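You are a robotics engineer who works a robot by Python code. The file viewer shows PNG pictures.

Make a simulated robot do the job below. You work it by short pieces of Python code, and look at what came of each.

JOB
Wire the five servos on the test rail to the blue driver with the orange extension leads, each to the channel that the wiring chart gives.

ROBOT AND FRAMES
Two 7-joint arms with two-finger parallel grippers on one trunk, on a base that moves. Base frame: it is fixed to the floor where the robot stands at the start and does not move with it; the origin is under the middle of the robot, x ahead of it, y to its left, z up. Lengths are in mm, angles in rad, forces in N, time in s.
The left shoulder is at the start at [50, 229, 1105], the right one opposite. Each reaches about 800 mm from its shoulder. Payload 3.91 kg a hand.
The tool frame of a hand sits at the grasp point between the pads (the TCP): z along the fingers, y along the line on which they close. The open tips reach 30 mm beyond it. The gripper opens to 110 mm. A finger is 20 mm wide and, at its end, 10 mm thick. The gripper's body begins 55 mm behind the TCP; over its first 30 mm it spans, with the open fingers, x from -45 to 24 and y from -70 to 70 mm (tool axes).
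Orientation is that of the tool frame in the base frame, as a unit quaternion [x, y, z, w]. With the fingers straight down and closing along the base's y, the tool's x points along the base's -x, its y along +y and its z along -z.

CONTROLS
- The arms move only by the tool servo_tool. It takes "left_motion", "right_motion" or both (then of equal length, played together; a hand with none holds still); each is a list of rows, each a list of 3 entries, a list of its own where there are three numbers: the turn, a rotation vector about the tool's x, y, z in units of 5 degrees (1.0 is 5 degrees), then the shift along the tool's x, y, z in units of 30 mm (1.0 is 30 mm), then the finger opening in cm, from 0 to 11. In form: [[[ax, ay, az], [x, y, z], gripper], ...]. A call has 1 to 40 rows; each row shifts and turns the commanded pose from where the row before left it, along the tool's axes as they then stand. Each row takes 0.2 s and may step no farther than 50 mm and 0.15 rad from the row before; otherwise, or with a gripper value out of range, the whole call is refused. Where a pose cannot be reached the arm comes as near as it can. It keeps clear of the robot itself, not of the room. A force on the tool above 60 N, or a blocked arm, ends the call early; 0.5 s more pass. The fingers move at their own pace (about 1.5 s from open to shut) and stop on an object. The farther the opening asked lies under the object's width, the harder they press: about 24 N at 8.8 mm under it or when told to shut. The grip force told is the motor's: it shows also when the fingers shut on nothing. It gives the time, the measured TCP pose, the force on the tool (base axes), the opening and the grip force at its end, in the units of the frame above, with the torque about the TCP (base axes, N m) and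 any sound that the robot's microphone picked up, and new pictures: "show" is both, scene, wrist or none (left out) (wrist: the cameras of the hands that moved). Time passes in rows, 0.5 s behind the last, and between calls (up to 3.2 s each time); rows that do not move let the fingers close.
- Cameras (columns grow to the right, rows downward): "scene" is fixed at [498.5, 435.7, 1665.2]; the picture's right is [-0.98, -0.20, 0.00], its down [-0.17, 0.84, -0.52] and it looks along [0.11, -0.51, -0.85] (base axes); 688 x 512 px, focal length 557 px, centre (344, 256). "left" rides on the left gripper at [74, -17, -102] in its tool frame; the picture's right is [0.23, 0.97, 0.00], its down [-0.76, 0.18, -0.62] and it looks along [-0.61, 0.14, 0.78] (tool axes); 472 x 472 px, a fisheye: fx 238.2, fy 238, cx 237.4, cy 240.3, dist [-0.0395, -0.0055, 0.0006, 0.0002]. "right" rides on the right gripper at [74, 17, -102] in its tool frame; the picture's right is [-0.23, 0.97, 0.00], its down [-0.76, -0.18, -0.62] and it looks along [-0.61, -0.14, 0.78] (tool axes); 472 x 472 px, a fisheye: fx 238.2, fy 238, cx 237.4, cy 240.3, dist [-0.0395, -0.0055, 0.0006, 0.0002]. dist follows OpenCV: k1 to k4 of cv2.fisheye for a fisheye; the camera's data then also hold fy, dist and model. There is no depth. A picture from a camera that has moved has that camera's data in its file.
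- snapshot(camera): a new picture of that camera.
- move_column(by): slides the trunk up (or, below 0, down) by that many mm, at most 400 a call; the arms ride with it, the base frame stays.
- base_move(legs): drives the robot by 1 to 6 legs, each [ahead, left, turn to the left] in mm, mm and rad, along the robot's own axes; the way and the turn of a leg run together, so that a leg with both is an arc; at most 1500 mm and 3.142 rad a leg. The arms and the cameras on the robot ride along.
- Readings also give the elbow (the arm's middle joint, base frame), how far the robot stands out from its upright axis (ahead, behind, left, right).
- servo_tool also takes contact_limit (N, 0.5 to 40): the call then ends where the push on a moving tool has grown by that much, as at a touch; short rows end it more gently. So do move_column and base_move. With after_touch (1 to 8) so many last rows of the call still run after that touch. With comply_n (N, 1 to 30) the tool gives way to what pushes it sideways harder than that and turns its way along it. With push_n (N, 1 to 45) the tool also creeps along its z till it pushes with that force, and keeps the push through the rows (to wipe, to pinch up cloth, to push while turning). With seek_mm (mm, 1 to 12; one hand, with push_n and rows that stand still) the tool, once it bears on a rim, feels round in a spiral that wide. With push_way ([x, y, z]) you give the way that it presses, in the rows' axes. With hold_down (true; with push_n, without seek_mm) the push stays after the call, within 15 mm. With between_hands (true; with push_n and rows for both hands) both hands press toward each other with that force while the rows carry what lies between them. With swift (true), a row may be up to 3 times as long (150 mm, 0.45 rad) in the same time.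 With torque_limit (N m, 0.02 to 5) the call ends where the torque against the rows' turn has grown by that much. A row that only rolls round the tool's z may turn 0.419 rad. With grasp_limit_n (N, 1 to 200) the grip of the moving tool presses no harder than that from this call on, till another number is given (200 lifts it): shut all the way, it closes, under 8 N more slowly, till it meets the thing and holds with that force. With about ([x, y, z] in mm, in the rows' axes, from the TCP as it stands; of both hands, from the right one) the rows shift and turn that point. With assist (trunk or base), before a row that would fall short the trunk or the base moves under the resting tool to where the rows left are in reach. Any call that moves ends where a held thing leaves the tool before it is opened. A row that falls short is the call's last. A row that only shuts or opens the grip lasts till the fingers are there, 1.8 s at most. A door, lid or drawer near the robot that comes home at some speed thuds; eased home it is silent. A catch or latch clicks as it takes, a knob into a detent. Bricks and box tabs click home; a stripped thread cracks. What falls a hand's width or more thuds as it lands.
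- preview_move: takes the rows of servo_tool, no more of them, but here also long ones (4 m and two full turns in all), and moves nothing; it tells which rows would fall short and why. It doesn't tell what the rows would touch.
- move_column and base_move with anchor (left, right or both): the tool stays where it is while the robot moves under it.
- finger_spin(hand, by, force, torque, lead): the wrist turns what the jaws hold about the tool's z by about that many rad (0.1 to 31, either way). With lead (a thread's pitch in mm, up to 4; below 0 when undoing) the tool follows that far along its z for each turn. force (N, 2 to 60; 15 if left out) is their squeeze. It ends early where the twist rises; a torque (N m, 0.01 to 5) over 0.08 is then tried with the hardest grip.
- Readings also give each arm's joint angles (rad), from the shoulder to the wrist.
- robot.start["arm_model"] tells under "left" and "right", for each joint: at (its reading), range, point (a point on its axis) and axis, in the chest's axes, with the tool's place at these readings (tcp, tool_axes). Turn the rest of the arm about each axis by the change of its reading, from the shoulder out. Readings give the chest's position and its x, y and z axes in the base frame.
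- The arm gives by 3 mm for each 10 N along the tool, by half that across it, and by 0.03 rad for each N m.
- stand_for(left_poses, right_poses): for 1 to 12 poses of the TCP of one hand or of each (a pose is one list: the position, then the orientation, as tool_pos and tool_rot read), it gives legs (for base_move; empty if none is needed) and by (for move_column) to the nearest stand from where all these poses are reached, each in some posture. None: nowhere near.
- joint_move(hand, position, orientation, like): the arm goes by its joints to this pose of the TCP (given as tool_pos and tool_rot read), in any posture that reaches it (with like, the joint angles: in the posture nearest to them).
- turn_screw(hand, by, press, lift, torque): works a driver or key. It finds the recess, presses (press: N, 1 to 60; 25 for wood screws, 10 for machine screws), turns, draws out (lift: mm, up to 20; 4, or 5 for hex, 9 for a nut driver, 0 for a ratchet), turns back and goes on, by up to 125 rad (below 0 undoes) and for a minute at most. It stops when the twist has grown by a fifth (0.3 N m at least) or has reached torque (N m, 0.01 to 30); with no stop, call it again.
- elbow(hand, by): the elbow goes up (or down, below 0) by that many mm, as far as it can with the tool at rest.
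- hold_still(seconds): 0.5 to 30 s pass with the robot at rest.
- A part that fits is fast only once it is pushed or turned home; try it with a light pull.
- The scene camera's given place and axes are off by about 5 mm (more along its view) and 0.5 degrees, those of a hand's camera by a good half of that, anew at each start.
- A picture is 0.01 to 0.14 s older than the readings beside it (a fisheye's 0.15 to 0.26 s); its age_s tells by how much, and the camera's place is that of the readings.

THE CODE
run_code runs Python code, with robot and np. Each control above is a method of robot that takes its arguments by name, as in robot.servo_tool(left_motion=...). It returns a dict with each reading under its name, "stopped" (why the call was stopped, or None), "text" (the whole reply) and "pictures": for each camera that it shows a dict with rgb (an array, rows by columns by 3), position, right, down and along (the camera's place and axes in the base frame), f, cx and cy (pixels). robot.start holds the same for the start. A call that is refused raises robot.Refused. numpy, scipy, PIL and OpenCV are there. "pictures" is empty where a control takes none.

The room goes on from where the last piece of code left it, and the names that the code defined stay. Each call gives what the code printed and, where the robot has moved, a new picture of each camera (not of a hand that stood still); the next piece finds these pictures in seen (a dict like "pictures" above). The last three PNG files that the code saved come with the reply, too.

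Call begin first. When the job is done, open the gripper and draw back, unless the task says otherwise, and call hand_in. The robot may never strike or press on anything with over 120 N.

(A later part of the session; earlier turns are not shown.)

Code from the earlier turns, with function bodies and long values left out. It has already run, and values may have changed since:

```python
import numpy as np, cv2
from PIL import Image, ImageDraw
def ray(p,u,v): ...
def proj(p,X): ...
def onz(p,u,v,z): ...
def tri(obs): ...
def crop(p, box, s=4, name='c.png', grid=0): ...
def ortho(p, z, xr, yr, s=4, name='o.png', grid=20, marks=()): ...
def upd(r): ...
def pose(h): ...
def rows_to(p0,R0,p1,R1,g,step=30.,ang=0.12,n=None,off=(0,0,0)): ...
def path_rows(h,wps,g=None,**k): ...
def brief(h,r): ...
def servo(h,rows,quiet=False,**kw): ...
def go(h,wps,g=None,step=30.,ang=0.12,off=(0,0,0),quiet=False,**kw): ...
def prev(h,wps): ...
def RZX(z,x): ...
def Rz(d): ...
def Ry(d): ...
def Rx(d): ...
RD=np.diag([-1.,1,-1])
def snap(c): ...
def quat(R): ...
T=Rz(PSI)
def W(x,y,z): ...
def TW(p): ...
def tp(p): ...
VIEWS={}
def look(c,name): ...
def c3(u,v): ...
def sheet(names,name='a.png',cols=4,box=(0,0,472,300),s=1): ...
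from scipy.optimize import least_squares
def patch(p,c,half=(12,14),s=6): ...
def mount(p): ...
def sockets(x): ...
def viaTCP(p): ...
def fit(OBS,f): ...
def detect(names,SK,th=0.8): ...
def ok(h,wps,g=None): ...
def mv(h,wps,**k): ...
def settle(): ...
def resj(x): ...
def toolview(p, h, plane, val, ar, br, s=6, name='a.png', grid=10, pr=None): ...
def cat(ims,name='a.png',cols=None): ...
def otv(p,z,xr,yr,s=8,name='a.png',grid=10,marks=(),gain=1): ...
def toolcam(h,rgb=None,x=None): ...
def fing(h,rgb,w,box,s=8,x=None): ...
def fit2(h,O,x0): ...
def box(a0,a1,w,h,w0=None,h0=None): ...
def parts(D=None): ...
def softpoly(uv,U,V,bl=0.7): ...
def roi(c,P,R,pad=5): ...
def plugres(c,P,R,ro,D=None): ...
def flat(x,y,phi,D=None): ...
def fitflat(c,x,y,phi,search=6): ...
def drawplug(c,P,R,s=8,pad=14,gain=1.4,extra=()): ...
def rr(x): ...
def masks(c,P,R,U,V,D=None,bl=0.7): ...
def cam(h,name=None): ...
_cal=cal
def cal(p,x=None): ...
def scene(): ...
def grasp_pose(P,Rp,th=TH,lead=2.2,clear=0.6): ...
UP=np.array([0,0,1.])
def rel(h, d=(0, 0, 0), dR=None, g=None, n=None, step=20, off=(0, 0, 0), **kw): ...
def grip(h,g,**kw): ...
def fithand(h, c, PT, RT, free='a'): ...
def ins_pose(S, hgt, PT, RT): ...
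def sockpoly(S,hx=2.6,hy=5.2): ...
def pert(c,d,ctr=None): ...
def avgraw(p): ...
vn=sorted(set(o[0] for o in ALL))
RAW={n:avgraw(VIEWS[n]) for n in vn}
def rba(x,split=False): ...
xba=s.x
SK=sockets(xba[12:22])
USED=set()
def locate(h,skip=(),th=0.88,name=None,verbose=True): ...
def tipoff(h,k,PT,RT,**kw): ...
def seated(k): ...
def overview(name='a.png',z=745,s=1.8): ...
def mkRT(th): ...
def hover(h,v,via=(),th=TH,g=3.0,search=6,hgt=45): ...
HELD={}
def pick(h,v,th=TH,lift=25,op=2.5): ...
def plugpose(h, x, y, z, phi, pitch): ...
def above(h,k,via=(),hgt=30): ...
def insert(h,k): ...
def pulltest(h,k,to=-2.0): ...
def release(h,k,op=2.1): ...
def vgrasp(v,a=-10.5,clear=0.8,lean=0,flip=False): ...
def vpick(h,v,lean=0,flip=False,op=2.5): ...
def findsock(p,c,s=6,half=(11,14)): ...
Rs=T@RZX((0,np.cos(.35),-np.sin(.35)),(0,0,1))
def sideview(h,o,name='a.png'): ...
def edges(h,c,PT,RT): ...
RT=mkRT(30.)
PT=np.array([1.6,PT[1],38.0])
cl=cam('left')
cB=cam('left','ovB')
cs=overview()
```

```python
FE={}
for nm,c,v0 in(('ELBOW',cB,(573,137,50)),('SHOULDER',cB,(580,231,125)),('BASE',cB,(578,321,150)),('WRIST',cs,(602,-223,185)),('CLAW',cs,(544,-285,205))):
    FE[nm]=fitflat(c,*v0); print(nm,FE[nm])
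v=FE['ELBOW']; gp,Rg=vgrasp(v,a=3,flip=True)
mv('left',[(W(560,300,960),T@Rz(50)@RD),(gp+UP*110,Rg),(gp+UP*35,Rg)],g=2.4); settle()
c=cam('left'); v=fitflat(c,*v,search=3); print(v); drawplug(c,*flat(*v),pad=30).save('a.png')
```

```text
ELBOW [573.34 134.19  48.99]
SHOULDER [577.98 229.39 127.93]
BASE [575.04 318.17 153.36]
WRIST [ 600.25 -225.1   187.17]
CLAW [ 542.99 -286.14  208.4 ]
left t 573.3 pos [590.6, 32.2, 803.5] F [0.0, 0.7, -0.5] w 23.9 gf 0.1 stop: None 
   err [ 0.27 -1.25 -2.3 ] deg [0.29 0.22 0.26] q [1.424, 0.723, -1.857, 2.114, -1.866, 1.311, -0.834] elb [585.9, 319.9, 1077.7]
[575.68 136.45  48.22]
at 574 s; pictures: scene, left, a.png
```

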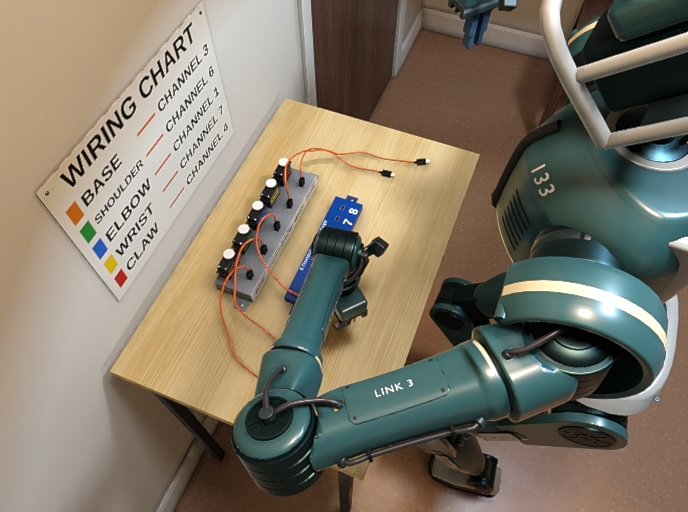

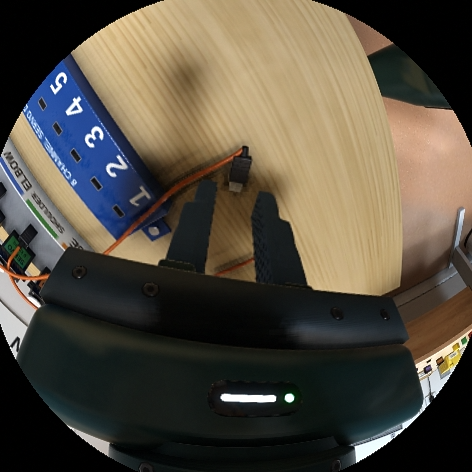

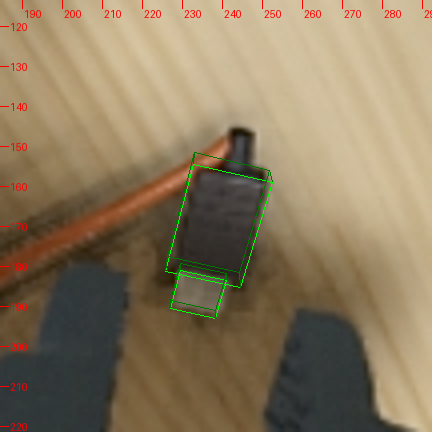

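```python
gp,Rg=vgrasp(v,a=4.0,flip=True)
mv('left',[(gp+UP*7,Rg)],g=2.1,step=6); settle(); c1=cam('left')
r=rel('left',(0,0,-13),step=1,contact_limit=2.5); settle(); t,R=pose('left'); print(TW(t+R@[0,0,30])); c2=cam('left')
assert (t+R@[0,0,30])[2]<742.5
grip('left',0.6); rel('left',(0,0,3)); settle(); c3_=cam('left')
cat([crop(x,(177,140,297,260),4,None) for x in(c1,c2,c3_)])
```

```text
left t 575.1 pos [593.2, 37.1, 779.4] F [0.0, 0.0, 0.1] w 21.1 gf 0.0 stop: None 
   err [-0.63  1.25  1.6 ] deg [ 0.4  -0.1  -0.05] q [1.381, 0.723, -1.887, 2.073, -1.927, 1.271, -0.867] elb [587.3, 319.1, 1066.4]
left t 578.5 pos [594.6, 36.5, 769.8] F [0.3, 0.0, -0.6] w 21.1 gf 0.1 stop: stopped in row 12 (left hand): the force on the tool changed by as much as was asked; the commanded pose now lies on the row's line, as far along as the tool got 
[579.03 140.37 739.8 ]
left t 579.8 pos [594.6, 36.4, 769.8] F [-0.2, 0.4, -0.2] w 12.5 gf 14.8 stop: None 
left t 580.3 pos [594.1, 37.1, 773.1] F [0.3, 0.5, -0.8] w 12.5 gf 15.2 stop: None
at 581 s; pictures: scene, left, a.png
```

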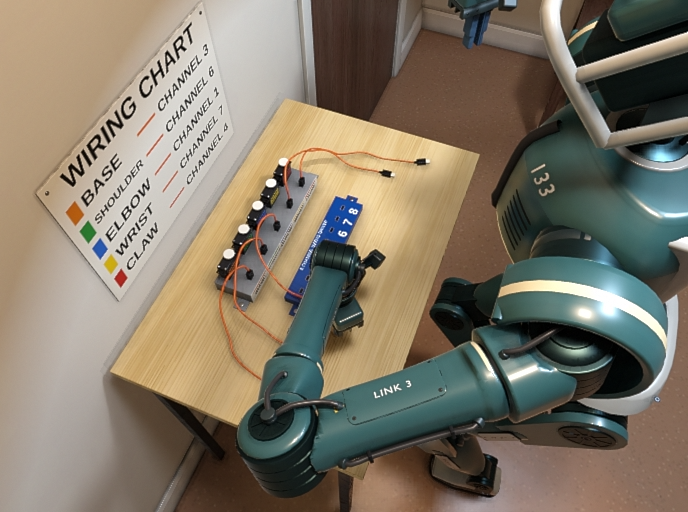

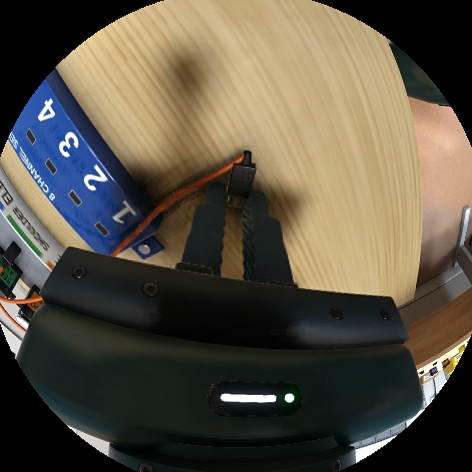

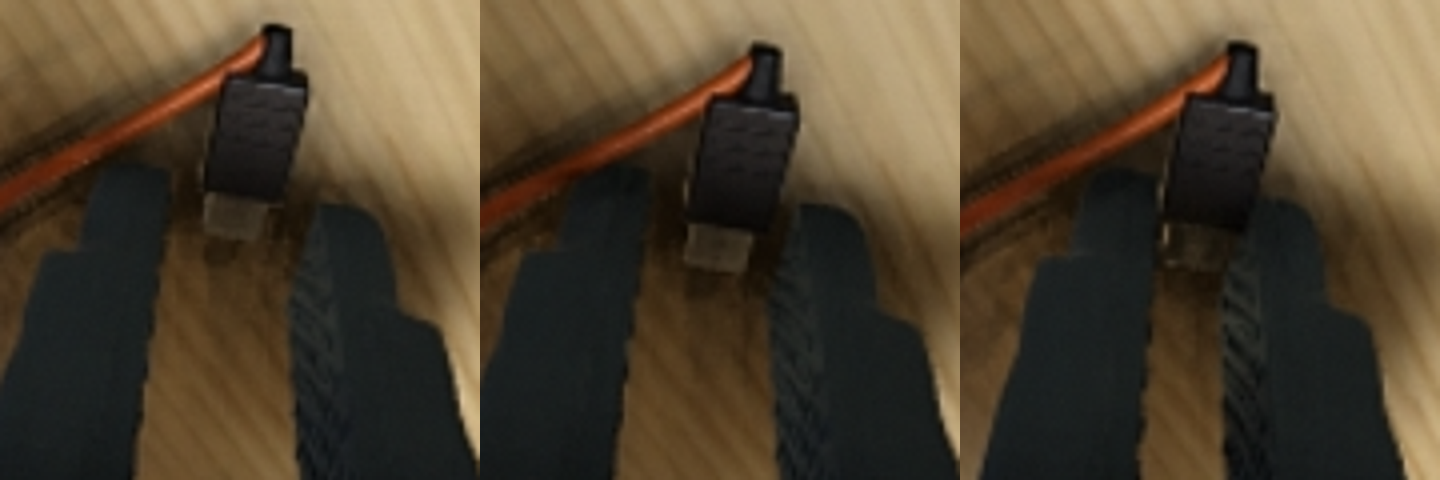

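```python
rel('left',(0,0,0),dR=Rz(75),off=(31.8,0,27),n=16)
rel('left',(0,0,-8),step=1,contact_limit=2.5); rel('left',(0,0,0.4),quiet=True); grip('left',2.2); rel('left',(0,0,45),step=12); settle()
c=cam('left'); v=fitflat(c,542,138,123,search=9); print(v); drawplug(c,*flat(*v),pad=30).save('a.png'); FE['ELBOW']=v
mv('left',[(W(550,200,930),T@Rz(90)@RD),(W(560,380,1000),T@Rz(50)@RD),(W(480,460,1020),T@Rz(40)@RD)],quiet=True)
```

```text
left t 584.4 pos [555.4, 46.5, 773.2] F [1.0, 0.5, -0.8] w 12.5 gf 15.3 stop: None 
left t 586.1 pos [556.0, 46.5, 771.0] F [-0.3, -0.3, 0.6] w 12.5 gf 15.0 stop: stopped in row 6 (left hand): the force on the tool changed by as much as was asked; the commanded pose now lies on the row's line, as far along as the tool got 
left t 587.2 pos [555.9, 45.9, 769.8] F [-0.2, -0.3, 0.3] w 22.2 gf 0.0 stop: None 
left t 588.5 pos [555.6, 47.4, 815.2] F [-0.3, 0.6, 0.4] w 22.2 gf 0.0 stop: None 
[541.82 137.2  123.37]
at 593 s; pictures: scene, left, a.png
```

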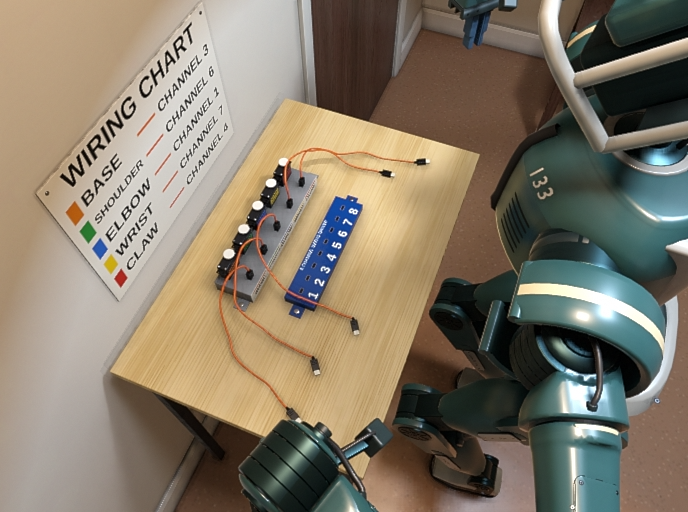

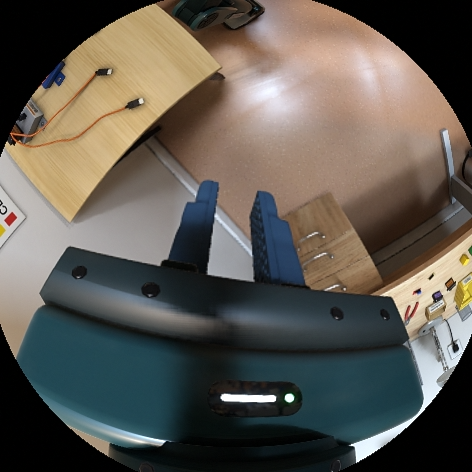

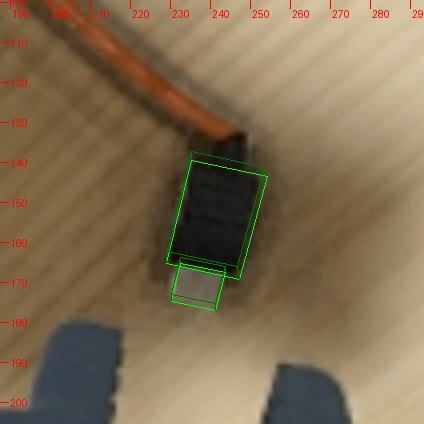

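```python
v=hover('right',FE['ELBOW'],via=[(W(540,-200,950),T@Rz(-50)@Ry(10)@RD),(W(550,20,900),T@Rz(-56)@Ry(35)@RD)],search=3)
```

```text
right t 597.1 pos [571.1, 12.4, 813.5] F [-0.4, 0.1, 0.4] w 30.1 gf 0.1 stop: None 
   err [0.97 1.74 1.55] deg [ 0.06 -0.02 -0.14] q [0.848, 0.237, -1.264, 1.555, -1.484, 1.159, -1.121] elb [452.9, -369.8, 921.1]
plug [542.82 138.81 123.27]
at 598 s; pictures: scene, right, a.png
```

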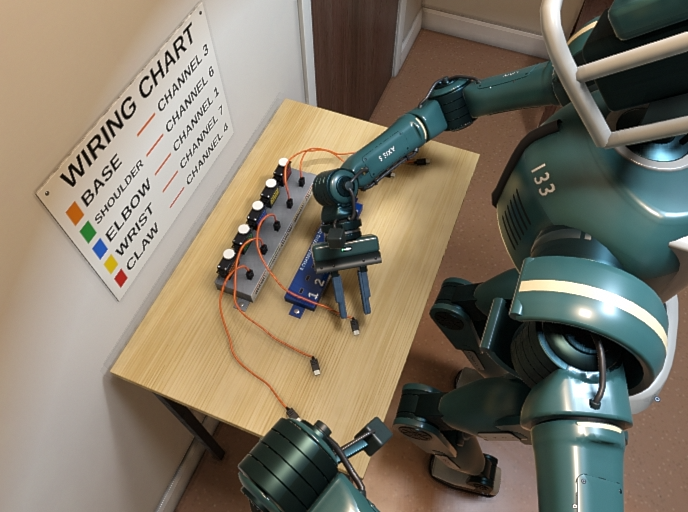

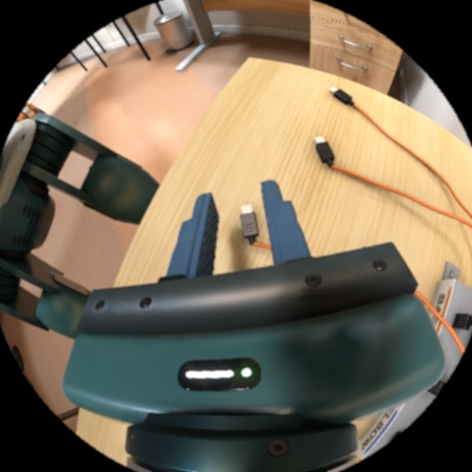

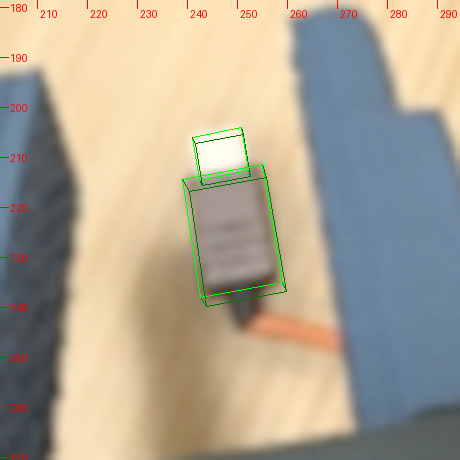

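```python
v=pick('right',v)
```

```text
plug [541.43 137.91 123.29]
right t 602.8 pos [571.1, 10.0, 767.2] F [-0.2, -0.6, -0.2] w 25.0 gf 0.1 stop: stopped in row 9 (right hand): the force on the tool changed by as much as was asked; the commanded pose now lies on the row's line, as far along as the tool got 
corner [550.99 124.6  740.94]
plug [542.34 137.26 124.38] trim [-0.19  0.83  0.39]
right t 604.3 pos [571.2, 10.4, 767.3] F [0.0, 0.5, 0.3] w 11.9 gf 24.4 stop: None 
in hand [0.58 0.3 ]
right t 606.1 pos [572.5, 12.5, 791.4] F [-0.4, 0.2, 0.2] w 11.9 gf 24.4 stop: None 
after lift [0.01 0.03]
at 607 s; pictures: scene, right, a.png
```

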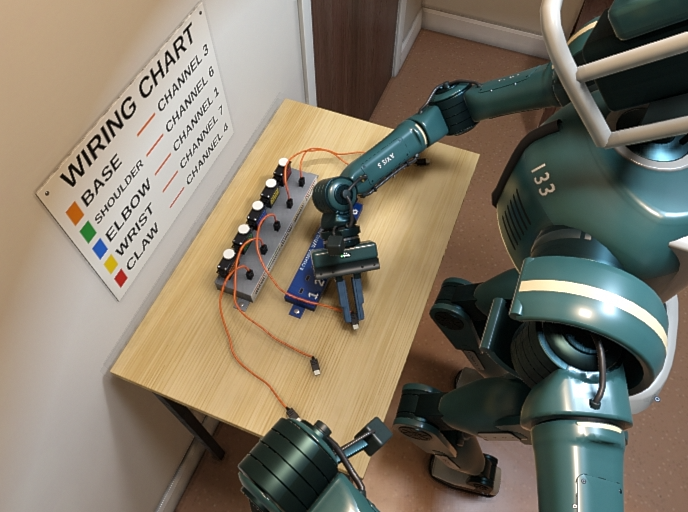

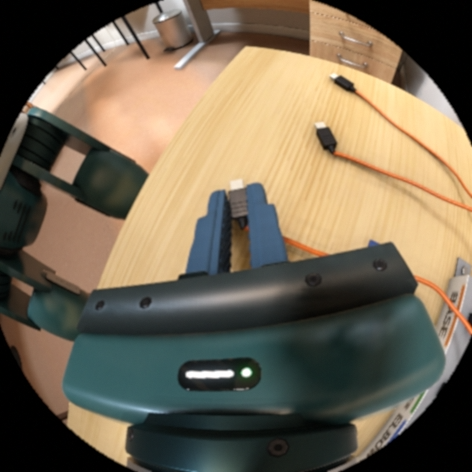

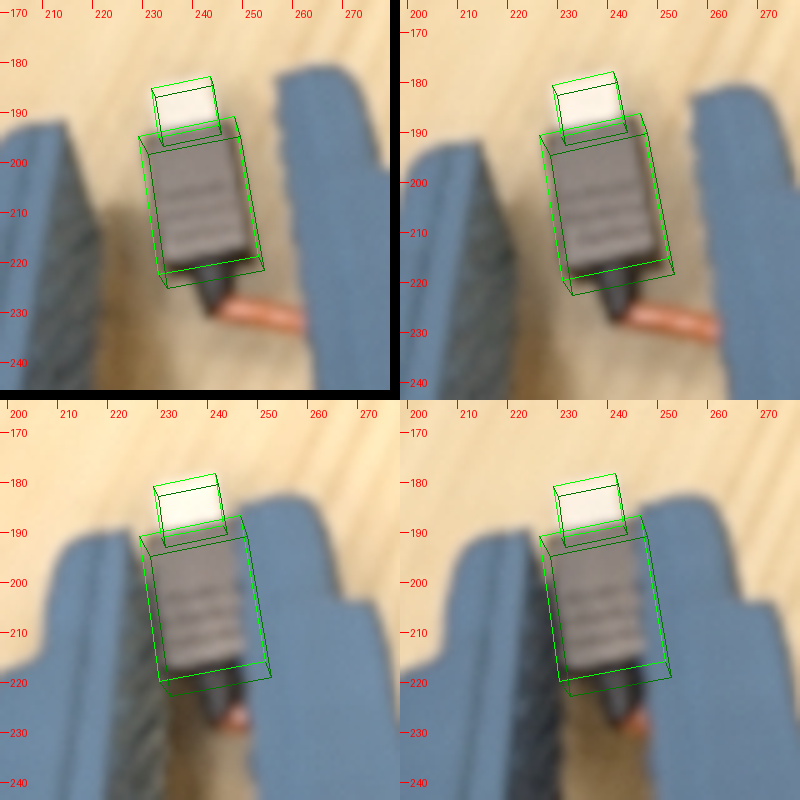

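```python
def above(h,k,via=(),hgt=25,back=25,up=15):
    PT,RT=HELD[h]; gi,Ri=ins_pose(SK[k],hgt,PT,RT)
    mv(h,list(via)+[(gi+UP*up+W(-back,0,0),Ri),(gi,Ri)],step=15,ang=0.07); settle()
    e,c,t,R=tipoff(h,k,PT,RT); drawplug(c,t+R@PT,R@RT,pad=40,extra=[sockpoly(SK[k])]).save('a.png'); return e
e=above('right',0,via=[plugpose('right',560,135,810,135,30),plugpose('right',590,120,820,165,70)])
```

```text
right t 613.0 pos [647.1, -8.2, 823.3] F [0.3, -0.5, 0.8] w 11.9 gf 23.8 stop: None 
   err [-0.2  -0.53  0.7 ] deg [-0.08  0.05  0.12] q [1.482, -0.147, -1.963, 1.67, -2.342, 1.447, -1.129] elb [543.0, -268.7, 1086.9]
 locate right [0, 1, 2, 3, 4, 5, 6, 7] rms 0.28 vs reading [-1.62  0.14  0.31]
 tip-S [-1.69 -0.23 26.18] rot err deg [-0.04  0.06  0.24]
at 613 s; pictures: scene, right, a.png
```

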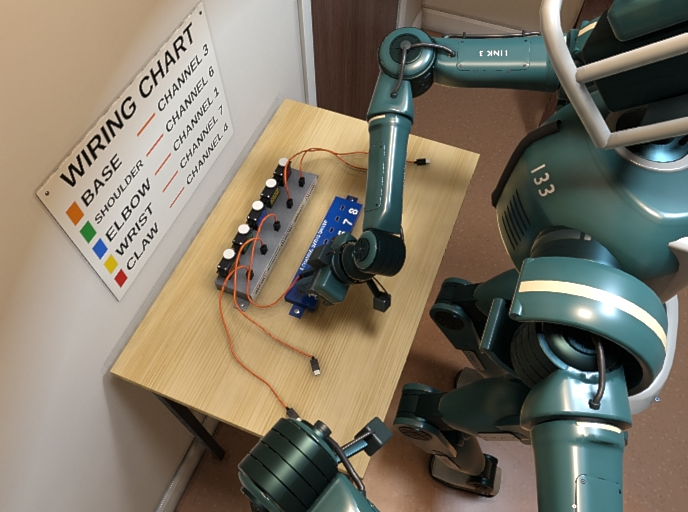

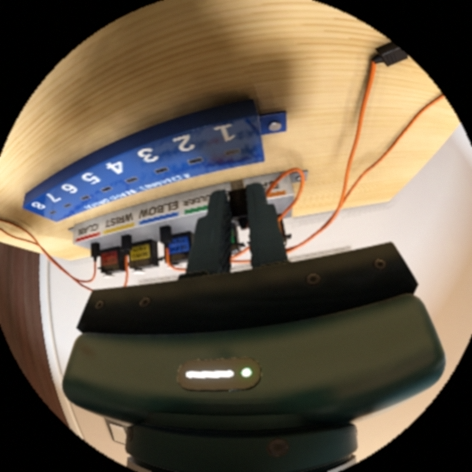

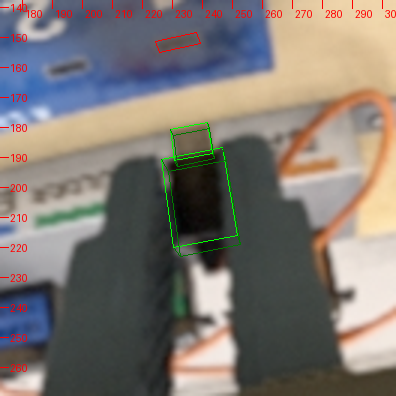

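```python
def bacam(n):
    i=vn.index(n); q=pert(_cal(RAW[n],xba[:6] if RAW[n]['cam']=='left' else xba[6:12]),xba[22+6*i:28+6*i]); q['raw']=None; return q
ZD=SK[0][2]
LM=[np.array([637.5,SK[k][1],ZD]) for k in range(8)]; LH=[(11,9)]*8
refs=[bacam(n) for n in('v1','v2','f1')]
def feat(a): 
    g=a[...,0].astype(np.float32); return g-cv2.GaussianBlur(g,(0,0),14)
REF=[np.mean([feat(patch(c,m,hf,4)[0]) for c in refs],0) for m,hf in zip(LM,LH)]
cat([Image.fromarray(np.clip(r+128,0,255).astype(np.uint8)).convert('RGB') for r in REF],'b.png')
def findlm(p,i,rng=5):
    m0_=LM[i]; hf=LH[i]; s=4
    uv=proj(p,W(*m0_))
    if np.hypot(uv[0]-p['cx'],uv[1]-p['cy'])>232 or uv.min()<10 or uv.max()>461: return None
    g=feat(patch(p,m0_,(hf[0]+rng,hf[1]+rng),s)[0])
    J=np.stack([proj(p,W(*(m0_+d)))-uv for d in([1,0,0],[0,1,0])],1); px=1/np.linalg.norm(J,axis=0)
    bl=(1.0 if p['cam']=='right' else 0.5); t=cv2.GaussianBlur(REF[i],(0,0),sigmaX=max(0.3,bl*px[1]*s*.8),sigmaY=max(0.3,bl*px[0]*s*.8))
    m=cv2.matchTemplate(g,t,cv2.TM_CCOEFF_NORMED); a,b=np.unravel_index(m.argmax(),m.shape)
    if a in(0,m.shape[0]-1) or b in (0,m.shape[1]-1): return None
    da=.5*(m[a-1,b]-m[a+1,b])/(m[a-1,b]-2*m[a,b]+m[a+1,b]); db=.5*(m[a,b-1]-m[a,b+1])/(m[a,b-1]-2*m[a,b]+m[a,b+1])
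    return proj(p,W(m0_[0]+rng-(a+da)/s,m0_[1]+rng-(b+db)/s,ZD)),m.max()
def locate(h,skip=(),th=0.79,name=None,verbose=True):
    c=cam(h,name); g=dict(c['given']); g.update(cam=h,tcp=c['tcp'],R=c['R']); c0=_cal(avgraw(g)); c0['raw']=None
    c1=c0
    for it in range(2):
        O=[]
        for k in range(13):
            if k in skip or k in USED: continue
            f=findsock(c1,SK[k],half=(11,13) if it==0 else (8,11))
            if f and f[1]>th: O.append(('s%d'%(k+1),f[0],SK[k]))
        for i in range(8):
            f=findlm(c1,i,6 if it==0 else 3)
            if f and f[1]>0.75: O.append(('d%d'%(i+1),f[0],LM[i]))
        if not O: d=np.zeros(6); e=np.zeros(1); break
        X=np.array([o[2] for o in O])@T.T; uv=np.array([o[1] for o in O])
        s=least_squares(lambda d:np.r_[((proj(pert(c0,d),X)-uv)/0.15).ravel(),d/[1.3,1.3,0.9,1.8,1.8,3]],np.zeros(6),loss='soft_l1',f_scale=1.0)
        d=s.x; e=s.fun[:-6]*.15; c1=pert(c0,d)
    tc=toolcam(h); R=np.stack([c1[k] for k in('right','down','along')],1)@np.stack([tc[k] for k in('right','down','along')],1).T
    t=c1['position']-R@tc['position']; c1['tcp'],c1['R']=t,R
    if verbose: print(' locate',h,' '.join(o[0] for o in O),'med %.2f rms %.2f'%(np.median(abs(e)),e.std()),'vs reading',TW(t-pose(h)[0]))
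    return c1,t,R
e,c,t,R=tipoff('right',0,*HELD['right'])
otv(c,ZD,(615,700),(-60,140),s=5,name='a.png',grid=0,marks=list(SK[:8])+LM);
```

```text
locate right s1 s2 s3 s4 s5 s6 s7 s8 d1 d2 d3 d4 d5 d6 d7 d8 med 0.08 rms 0.21 vs reading [-1.13 -0.04  0.37]
 tip-S [-1.34 -0.41 26.17] rot err deg [-0.03  0.26  0.22]
at 613 s; pictures: b.png, a.png
```

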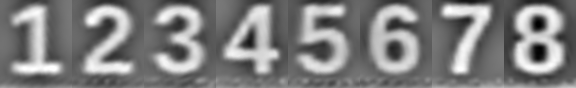

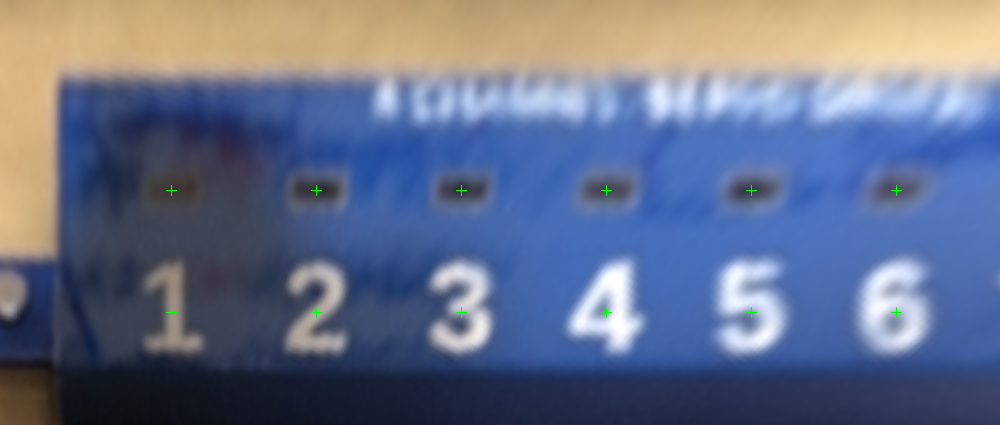

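```python
def insert(h,k,bias=0.2):
    PT,RT=HELD[h]; ims=[]; b=np.array([bias,0,0])
    e,c,t,R=tipoff(h,k,PT,RT,verbose=False)
    r=rel(h,(-e[0],-e[1],7-e[2]),step=6,contact_limit=4,quiet=True); settle()
    if r['stopped']: print('touched early'); return False
    e,c,t,R=tipoff(h,k,PT,RT); e=e-b; ims.append(drawplug(c,t+R@PT,R@RT,extra=[sockpoly(SK[k])],gain=1.8))
    for it in range(4):
        gn=1 if it==0 else 0.55
        rel(h,(-e[0]*gn,-e[1]*gn,min(0,3.5-e[2])),step=3,quiet=True); settle()
        e,c,t,R=tipoff(h,k,PT,RT,skip=(k,),verbose=False); e=e-b
        if abs(e[0])<0.5 and abs(e[1])<0.5: break
    ims.append(drawplug(c,t+R@PT,R@RT,extra=[sockpoly(SK[k])],gain=1.8))
    r=rel(h,(-e[0]*.5,-e[1]*.5,-e[2]-9),step=0.7,contact_limit=5); settle(); snapd='snap' in str(r.get('heard'))
    e,c,t,R=tipoff(h,k,PT,RT,skip=(k,),verbose=False)
    if e[2]>-1.8:
        ims.append(drawplug(c,t+R@PT,R@RT,extra=[sockpoly(SK[k])],gain=1.8)); cat(ims); print('NOT ENTERED'); return False
    r=rel(h,(0,0,-8-e[2]-6),step=0.6,contact_limit=14); snapd=snapd or 'snap' in str(r.get('heard')); settle()
    e,c,t,R=tipoff(h,k,PT,RT,skip=(k,),verbose=False); ims.append(drawplug(c,t+R@PT,R@RT,extra=[sockpoly(SK[k])],gain=1.8)); cat(ims)
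    print('snap',snapd,'depth',e[2]); return snapd
if insert('right',0): print(pulltest('right',0))
```

```text
tip-S [-1.32 -0.42 26.15] rot err deg [-0.04  0.26  0.22]
 locate right s1 s2 s3 s4 s5 s6 s7 s8 d1 d2 d3 d4 d5 d6 d7 d8 med 0.13 rms 0.26 vs reading [ 0.32 -1.93 -0.1 ]
 tip-S [ 0.43 -1.25  6.35] rot err deg [-0.13  0.36  0.07]
 tip-S [-1.03  0.69  3.04] rot err deg [-0.02  0.41  0.21]
 tip-S [ 0.62 -0.12  3.13] rot err deg [-0.05  0.28  0.15]
right t 620.7 pos [648.8, -7.6, 795.5] F [-0.1, -0.8, 0.9] w 11.9 gf 24.0 stop: stopped in row 14 (right hand): the force on the tool changed by as much as was asked; the commanded pose now lies on the row's line, as far along as the tool got 
 tip-S [ 0.95  0.14 -2.29] rot err deg [-0.12  0.26  0.04]
right t 625.7 pos [648.8, -7.8, 788.9] F [-2.6, -2.3, 0.2] w 11.9 gf 23.8 stop: stopped in row 20 (right hand): the force on the tool changed by as much as was asked; the commanded pose now lies on the row's line, as far along as the tool got SOUND [('heard', 'snap')]
 tip-S [ 0.68 -0.07 -8.75] rot err deg [-0.13  0.38 -0.16]
snap True depth -8.749252810845178
  Fz -0.3   Fz -0.7   Fz -3.7 
 tip-S [ 0.58 -0.03 -8.68] rot err deg [-0.    0.45 -0.07]
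(-3.7, np.float64(-8.677406763949307))
at 630 s; pictures: scene, right, a.png
```

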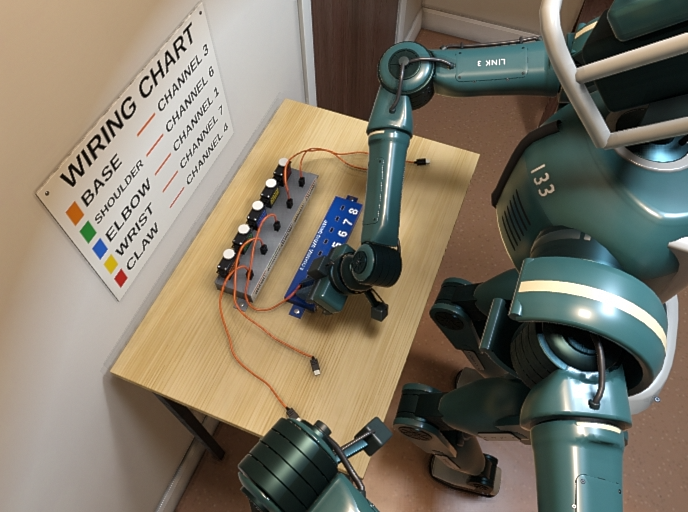

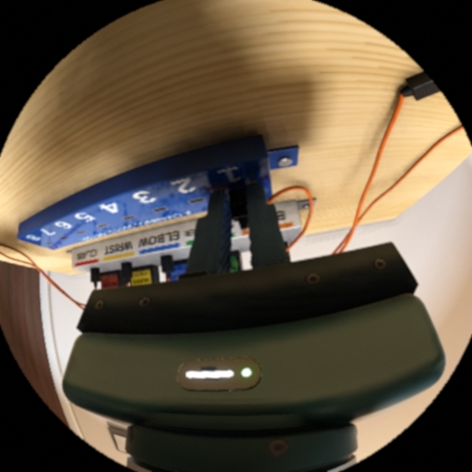

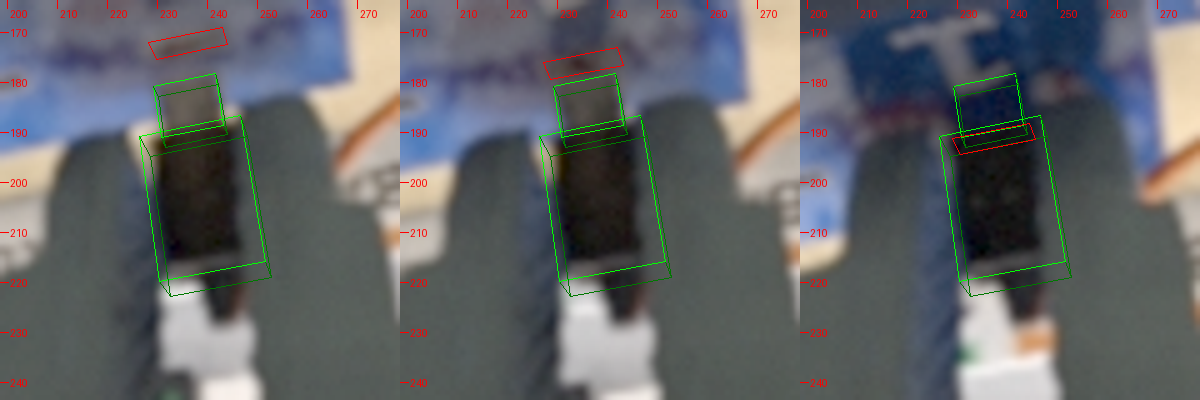

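```python
release('right',0)
mv('right',[(W(590,90,890),T@Ry(-20)@RD),(W(560,0,940),T@Rz(10)@RD)],quiet=True,step=15); settle(); c=cam('right')
mv('right',[(W(540,-160,960),T@Rz(-30)@RD)],quiet=True); settle()
cs=scene(); cat([crop(cs,(190,190,370,400),4,None),crop(c,(230,60,460,270),4,None)])
```

```text
right t 630.5 pos [648.9, -8.0, 789.0] F [0.2, 0.3, -0.8] w 20.8 gf 0.0 stop: None 
right t 633.3 pos [618.8, -0.5, 827.7] F [-0.6, -0.8, -0.2] w 20.8 gf 0.0 stop: None 
 locate right s2 s3 s4 s5 s6 s7 s8 d1 d2 d3 d4 d5 d6 d7 d8 med 0.07 rms 0.08 vs reading [-0.54 -1.16  0.15]
at 639 s; pictures: scene, right, b.png, a.png
```

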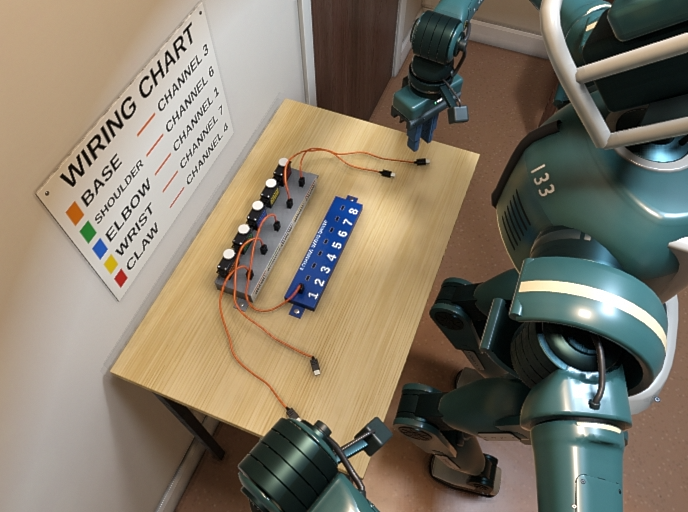

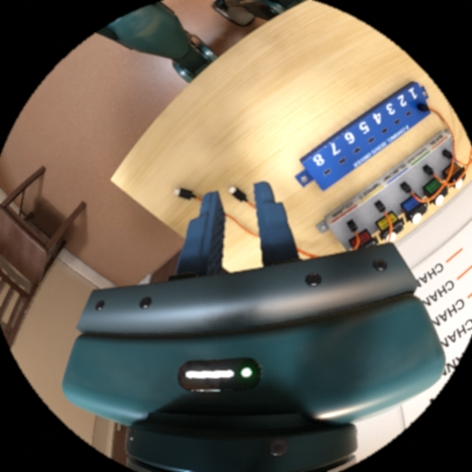

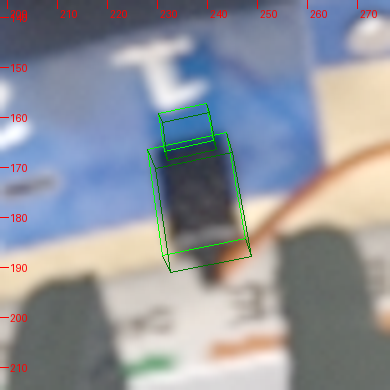

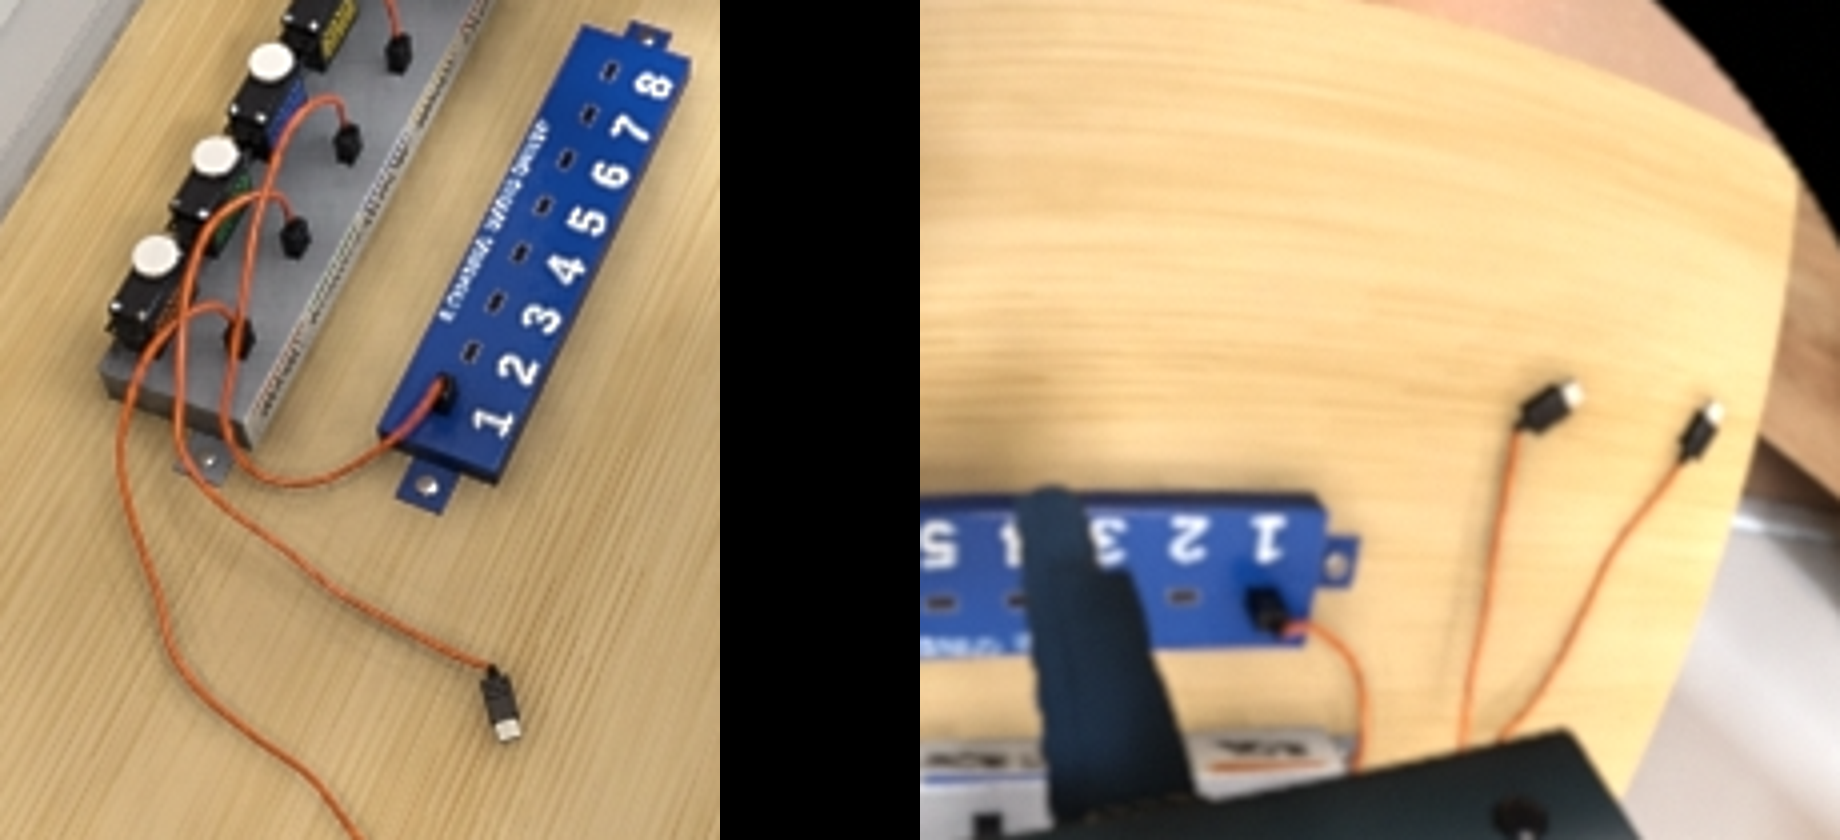

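```python
def reorient(h,v,dphi,flip,shift=(0,0),via=(),a=-6,search=3):
    gp,Rg=vgrasp(v,a=a,flip=flip)
    mv(h,list(via)+[(gp+UP*90,Rg),(gp+UP*30,Rg)],g=2.5,quiet=True); settle()
    c=cam(h); v=fitflat(c,*v,search=search); print(v); i1=drawplug(c,*flat(*v),pad=25)
    gp,Rg=vgrasp(v,a=a,flip=flip); mv(h,[(gp+UP*7,Rg)],step=6,quiet=True)
    r=rel(h,(0,0,-13),step=1,contact_limit=2.5,quiet=True); settle(); t,R=pose(h); tz=(t+R@[0,0,30])[2]; print('tip z',tz)
    if not r['stopped'] or tz>743: i1.save('a.png'); raise RuntimeError('odd height')
    r=grip(h,0.5); 
    if not 11<r[h+'_grip_width']<14: raise RuntimeError('odd width')
    rel(h,(0,0,3),quiet=True); settle(); c=cam(h); i2=crop(c,(177,130,297,250),4,None)
    L=27.8+a; off=np.array([L if flip else -L,0,27]); p,R=pose(h); R1=T@Rz(dphi)@T.T@R; p1=p+R@off+W(*shift,0)-R1@off
    mv(h,[(p1,R1)],off=off,ang=0.08,step=6,quiet=True)
    rel(h,(0,0,-8),step=1,contact_limit=2.5,quiet=True); rel(h,(0,0,0.4),quiet=True); t,R=pose(h); grip(h,2.3,quiet=True); rel(h,(0,0,40),step=12,quiet=True); settle()
    ph=v[2]+dphi; ax=np.array([np.cos(np.radians(ph)),np.sin(np.radians(ph))]); q=TW(t)[:2]-a*ax
    c=cam(h); v=fitflat(c,*q,ph,search=3); print('now',v); cat([i1,i2,drawplug(c,*flat(*v),pad=25)]); return v
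FE['SHOULDER']=reorient('left',FE['SHOULDER'],112,True,via=[(W(560,330,950),T@Rz(90)@RD)])
```

```text
[579.34 231.42 124.95]
tip z 740.6000600589178
left t 648.6 pos [615.7, 120.1, 770.6] F [-0.2, -0.8, -0.3] w 12.0 gf 18.5 stop: None 
now [579.   190.26 202.21]
at 660 s; pictures: scene, left, a.png
```

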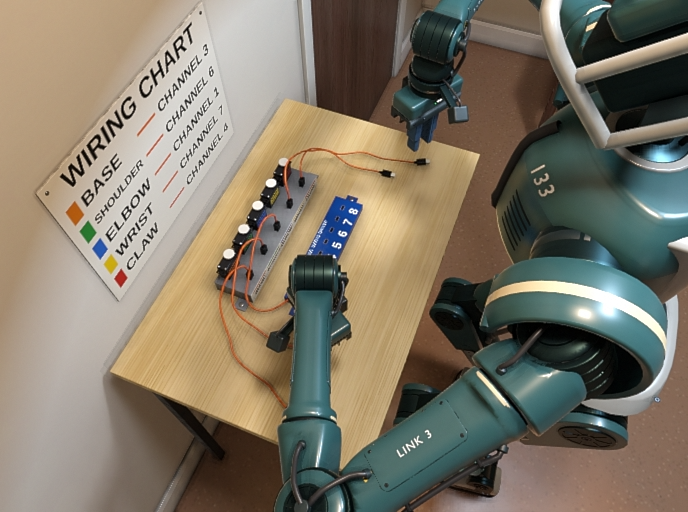

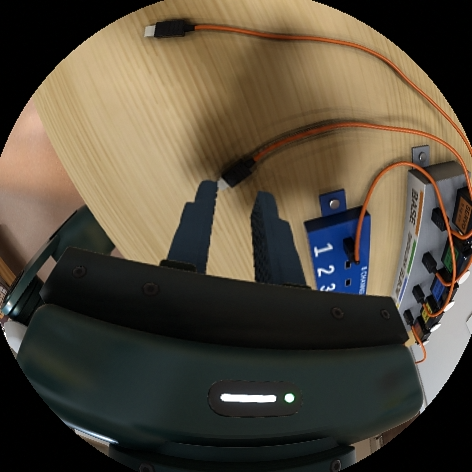

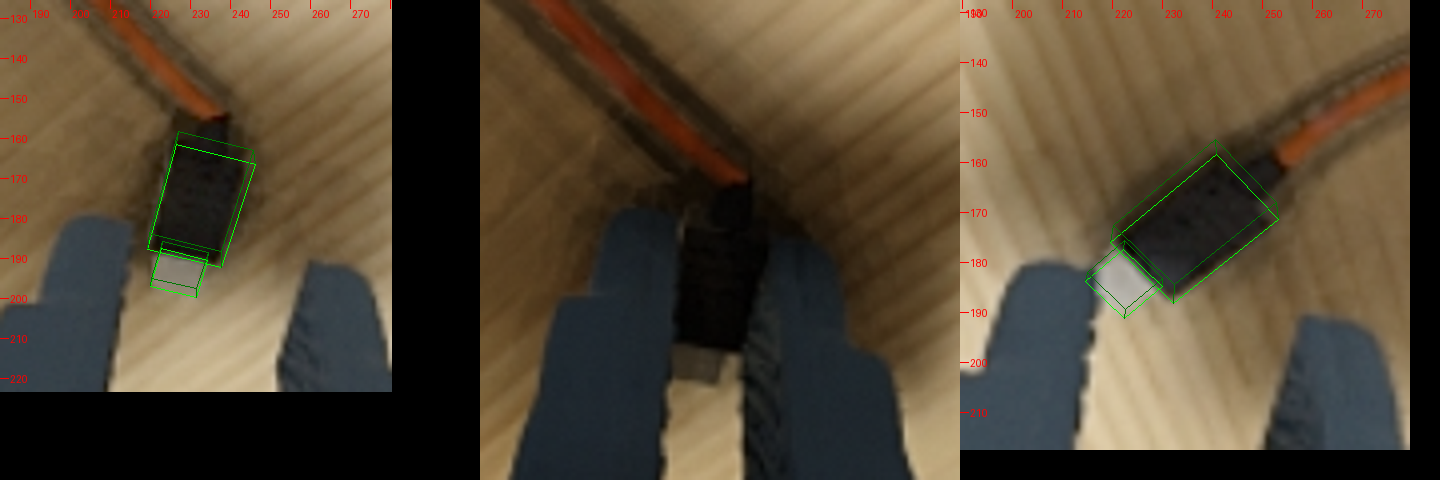

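```python
v=FE['SHOULDER']; t,R=pose('left')
mv('left',[(t+UP*60,R),(W(600,220,890),T@Rz(120)@RD),(W(610,210,890),T@Rz(22)@RD)],quiet=True)
r=upd(robot.move_column(by=100)); print(r['chest position'],r['left_tool_pos'])
gp,Rg=grasp_pose(*flat(*v))
print(ok('left',[(W(620,205,900),T@Rz(22)@Ry(25)@RD),(gp+UP*45,Rg),(gp,Rg)]))
```

```text
[225.6, -40.9, 1216.6] [635.7, 97.5, 989.8]
True
at 669 s; pictures: scene, right, left
```

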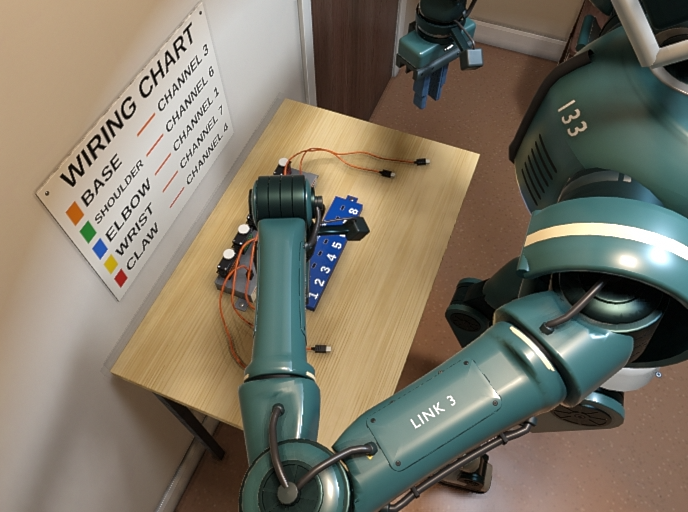

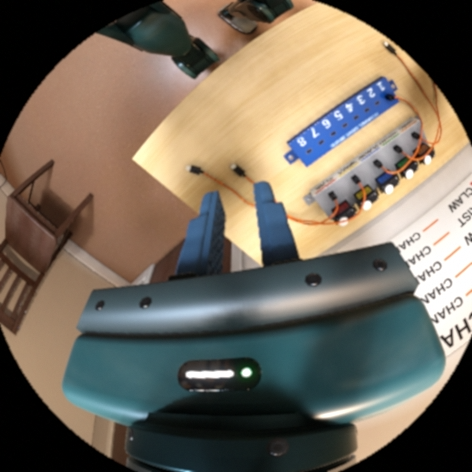

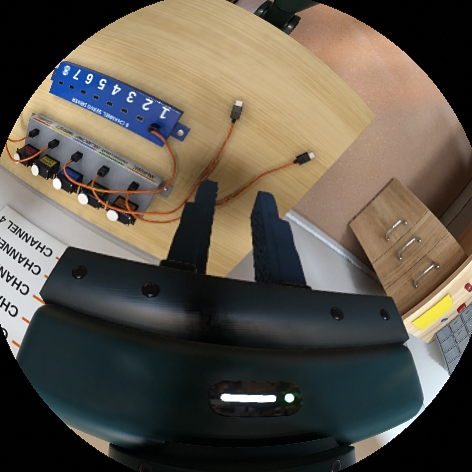

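```python
v=hover('left',FE['SHOULDER'],via=[(W(620,205,900),T@Rz(22)@Ry(25)@RD)],search=3)
```

```text
left t 670.8 pos [636.4, 91.3, 811.5] F [-0.1, -0.8, -0.2] w 30.2 gf 0.1 stop: None 
   err [ 1.72 -1.18 -0.45] deg [-0.08  0.14  0.06] q [0.988, 0.56, -1.51, 1.026, -1.196, 1.728, -2.34] elb [565.4, 278.3, 1068.3]
plug [578.19 188.89 199.5 ]
at 671 s; pictures: scene, left, a.png
```

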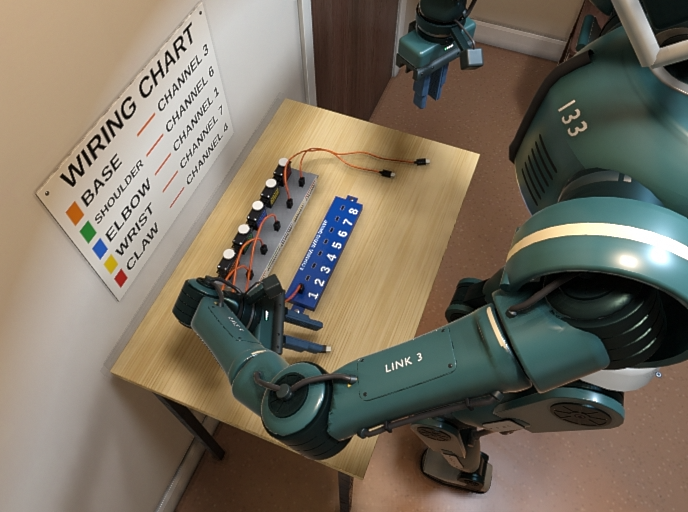

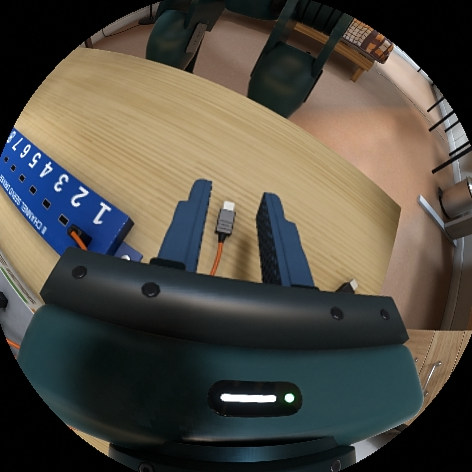

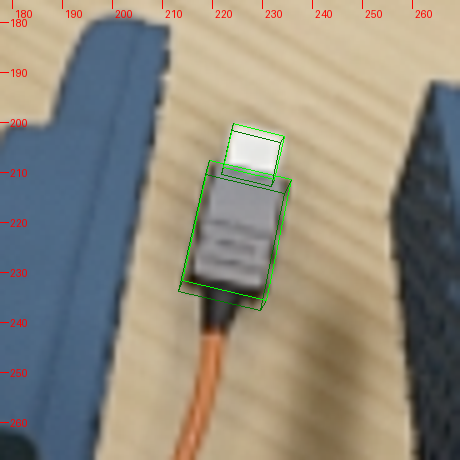

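```python
v=pick('left',v)
```

```text
plug [577.62 188.67 199.61]
left t 675.4 pos [631.6, 90.1, 766.4] F [-0.4, 0.0, 0.7] w 25.3 gf 0.0 stop: stopped in row 7 (left hand): the force on the tool changed by as much as was asked; the commanded pose now lies on the row's line, as far along as the tool got 
corner [589.51 193.69 740.05]
plug [575.92 188.45 199.47] trim [ 0.08 -0.35  0.4 ]
left t 676.9 pos [631.6, 90.2, 766.4] F [-1.0, 0.6, 0.0] w 11.8 gf 24.1 stop: None 
in hand [ 0.2  -0.14]
left t 678.7 pos [634.4, 88.7, 791.0] F [0.4, 0.2, 0.4] w 11.8 gf 24.0 stop: None 
after lift [ 0.04 -0.07]
at 679 s; pictures: scene, left, a.png
```

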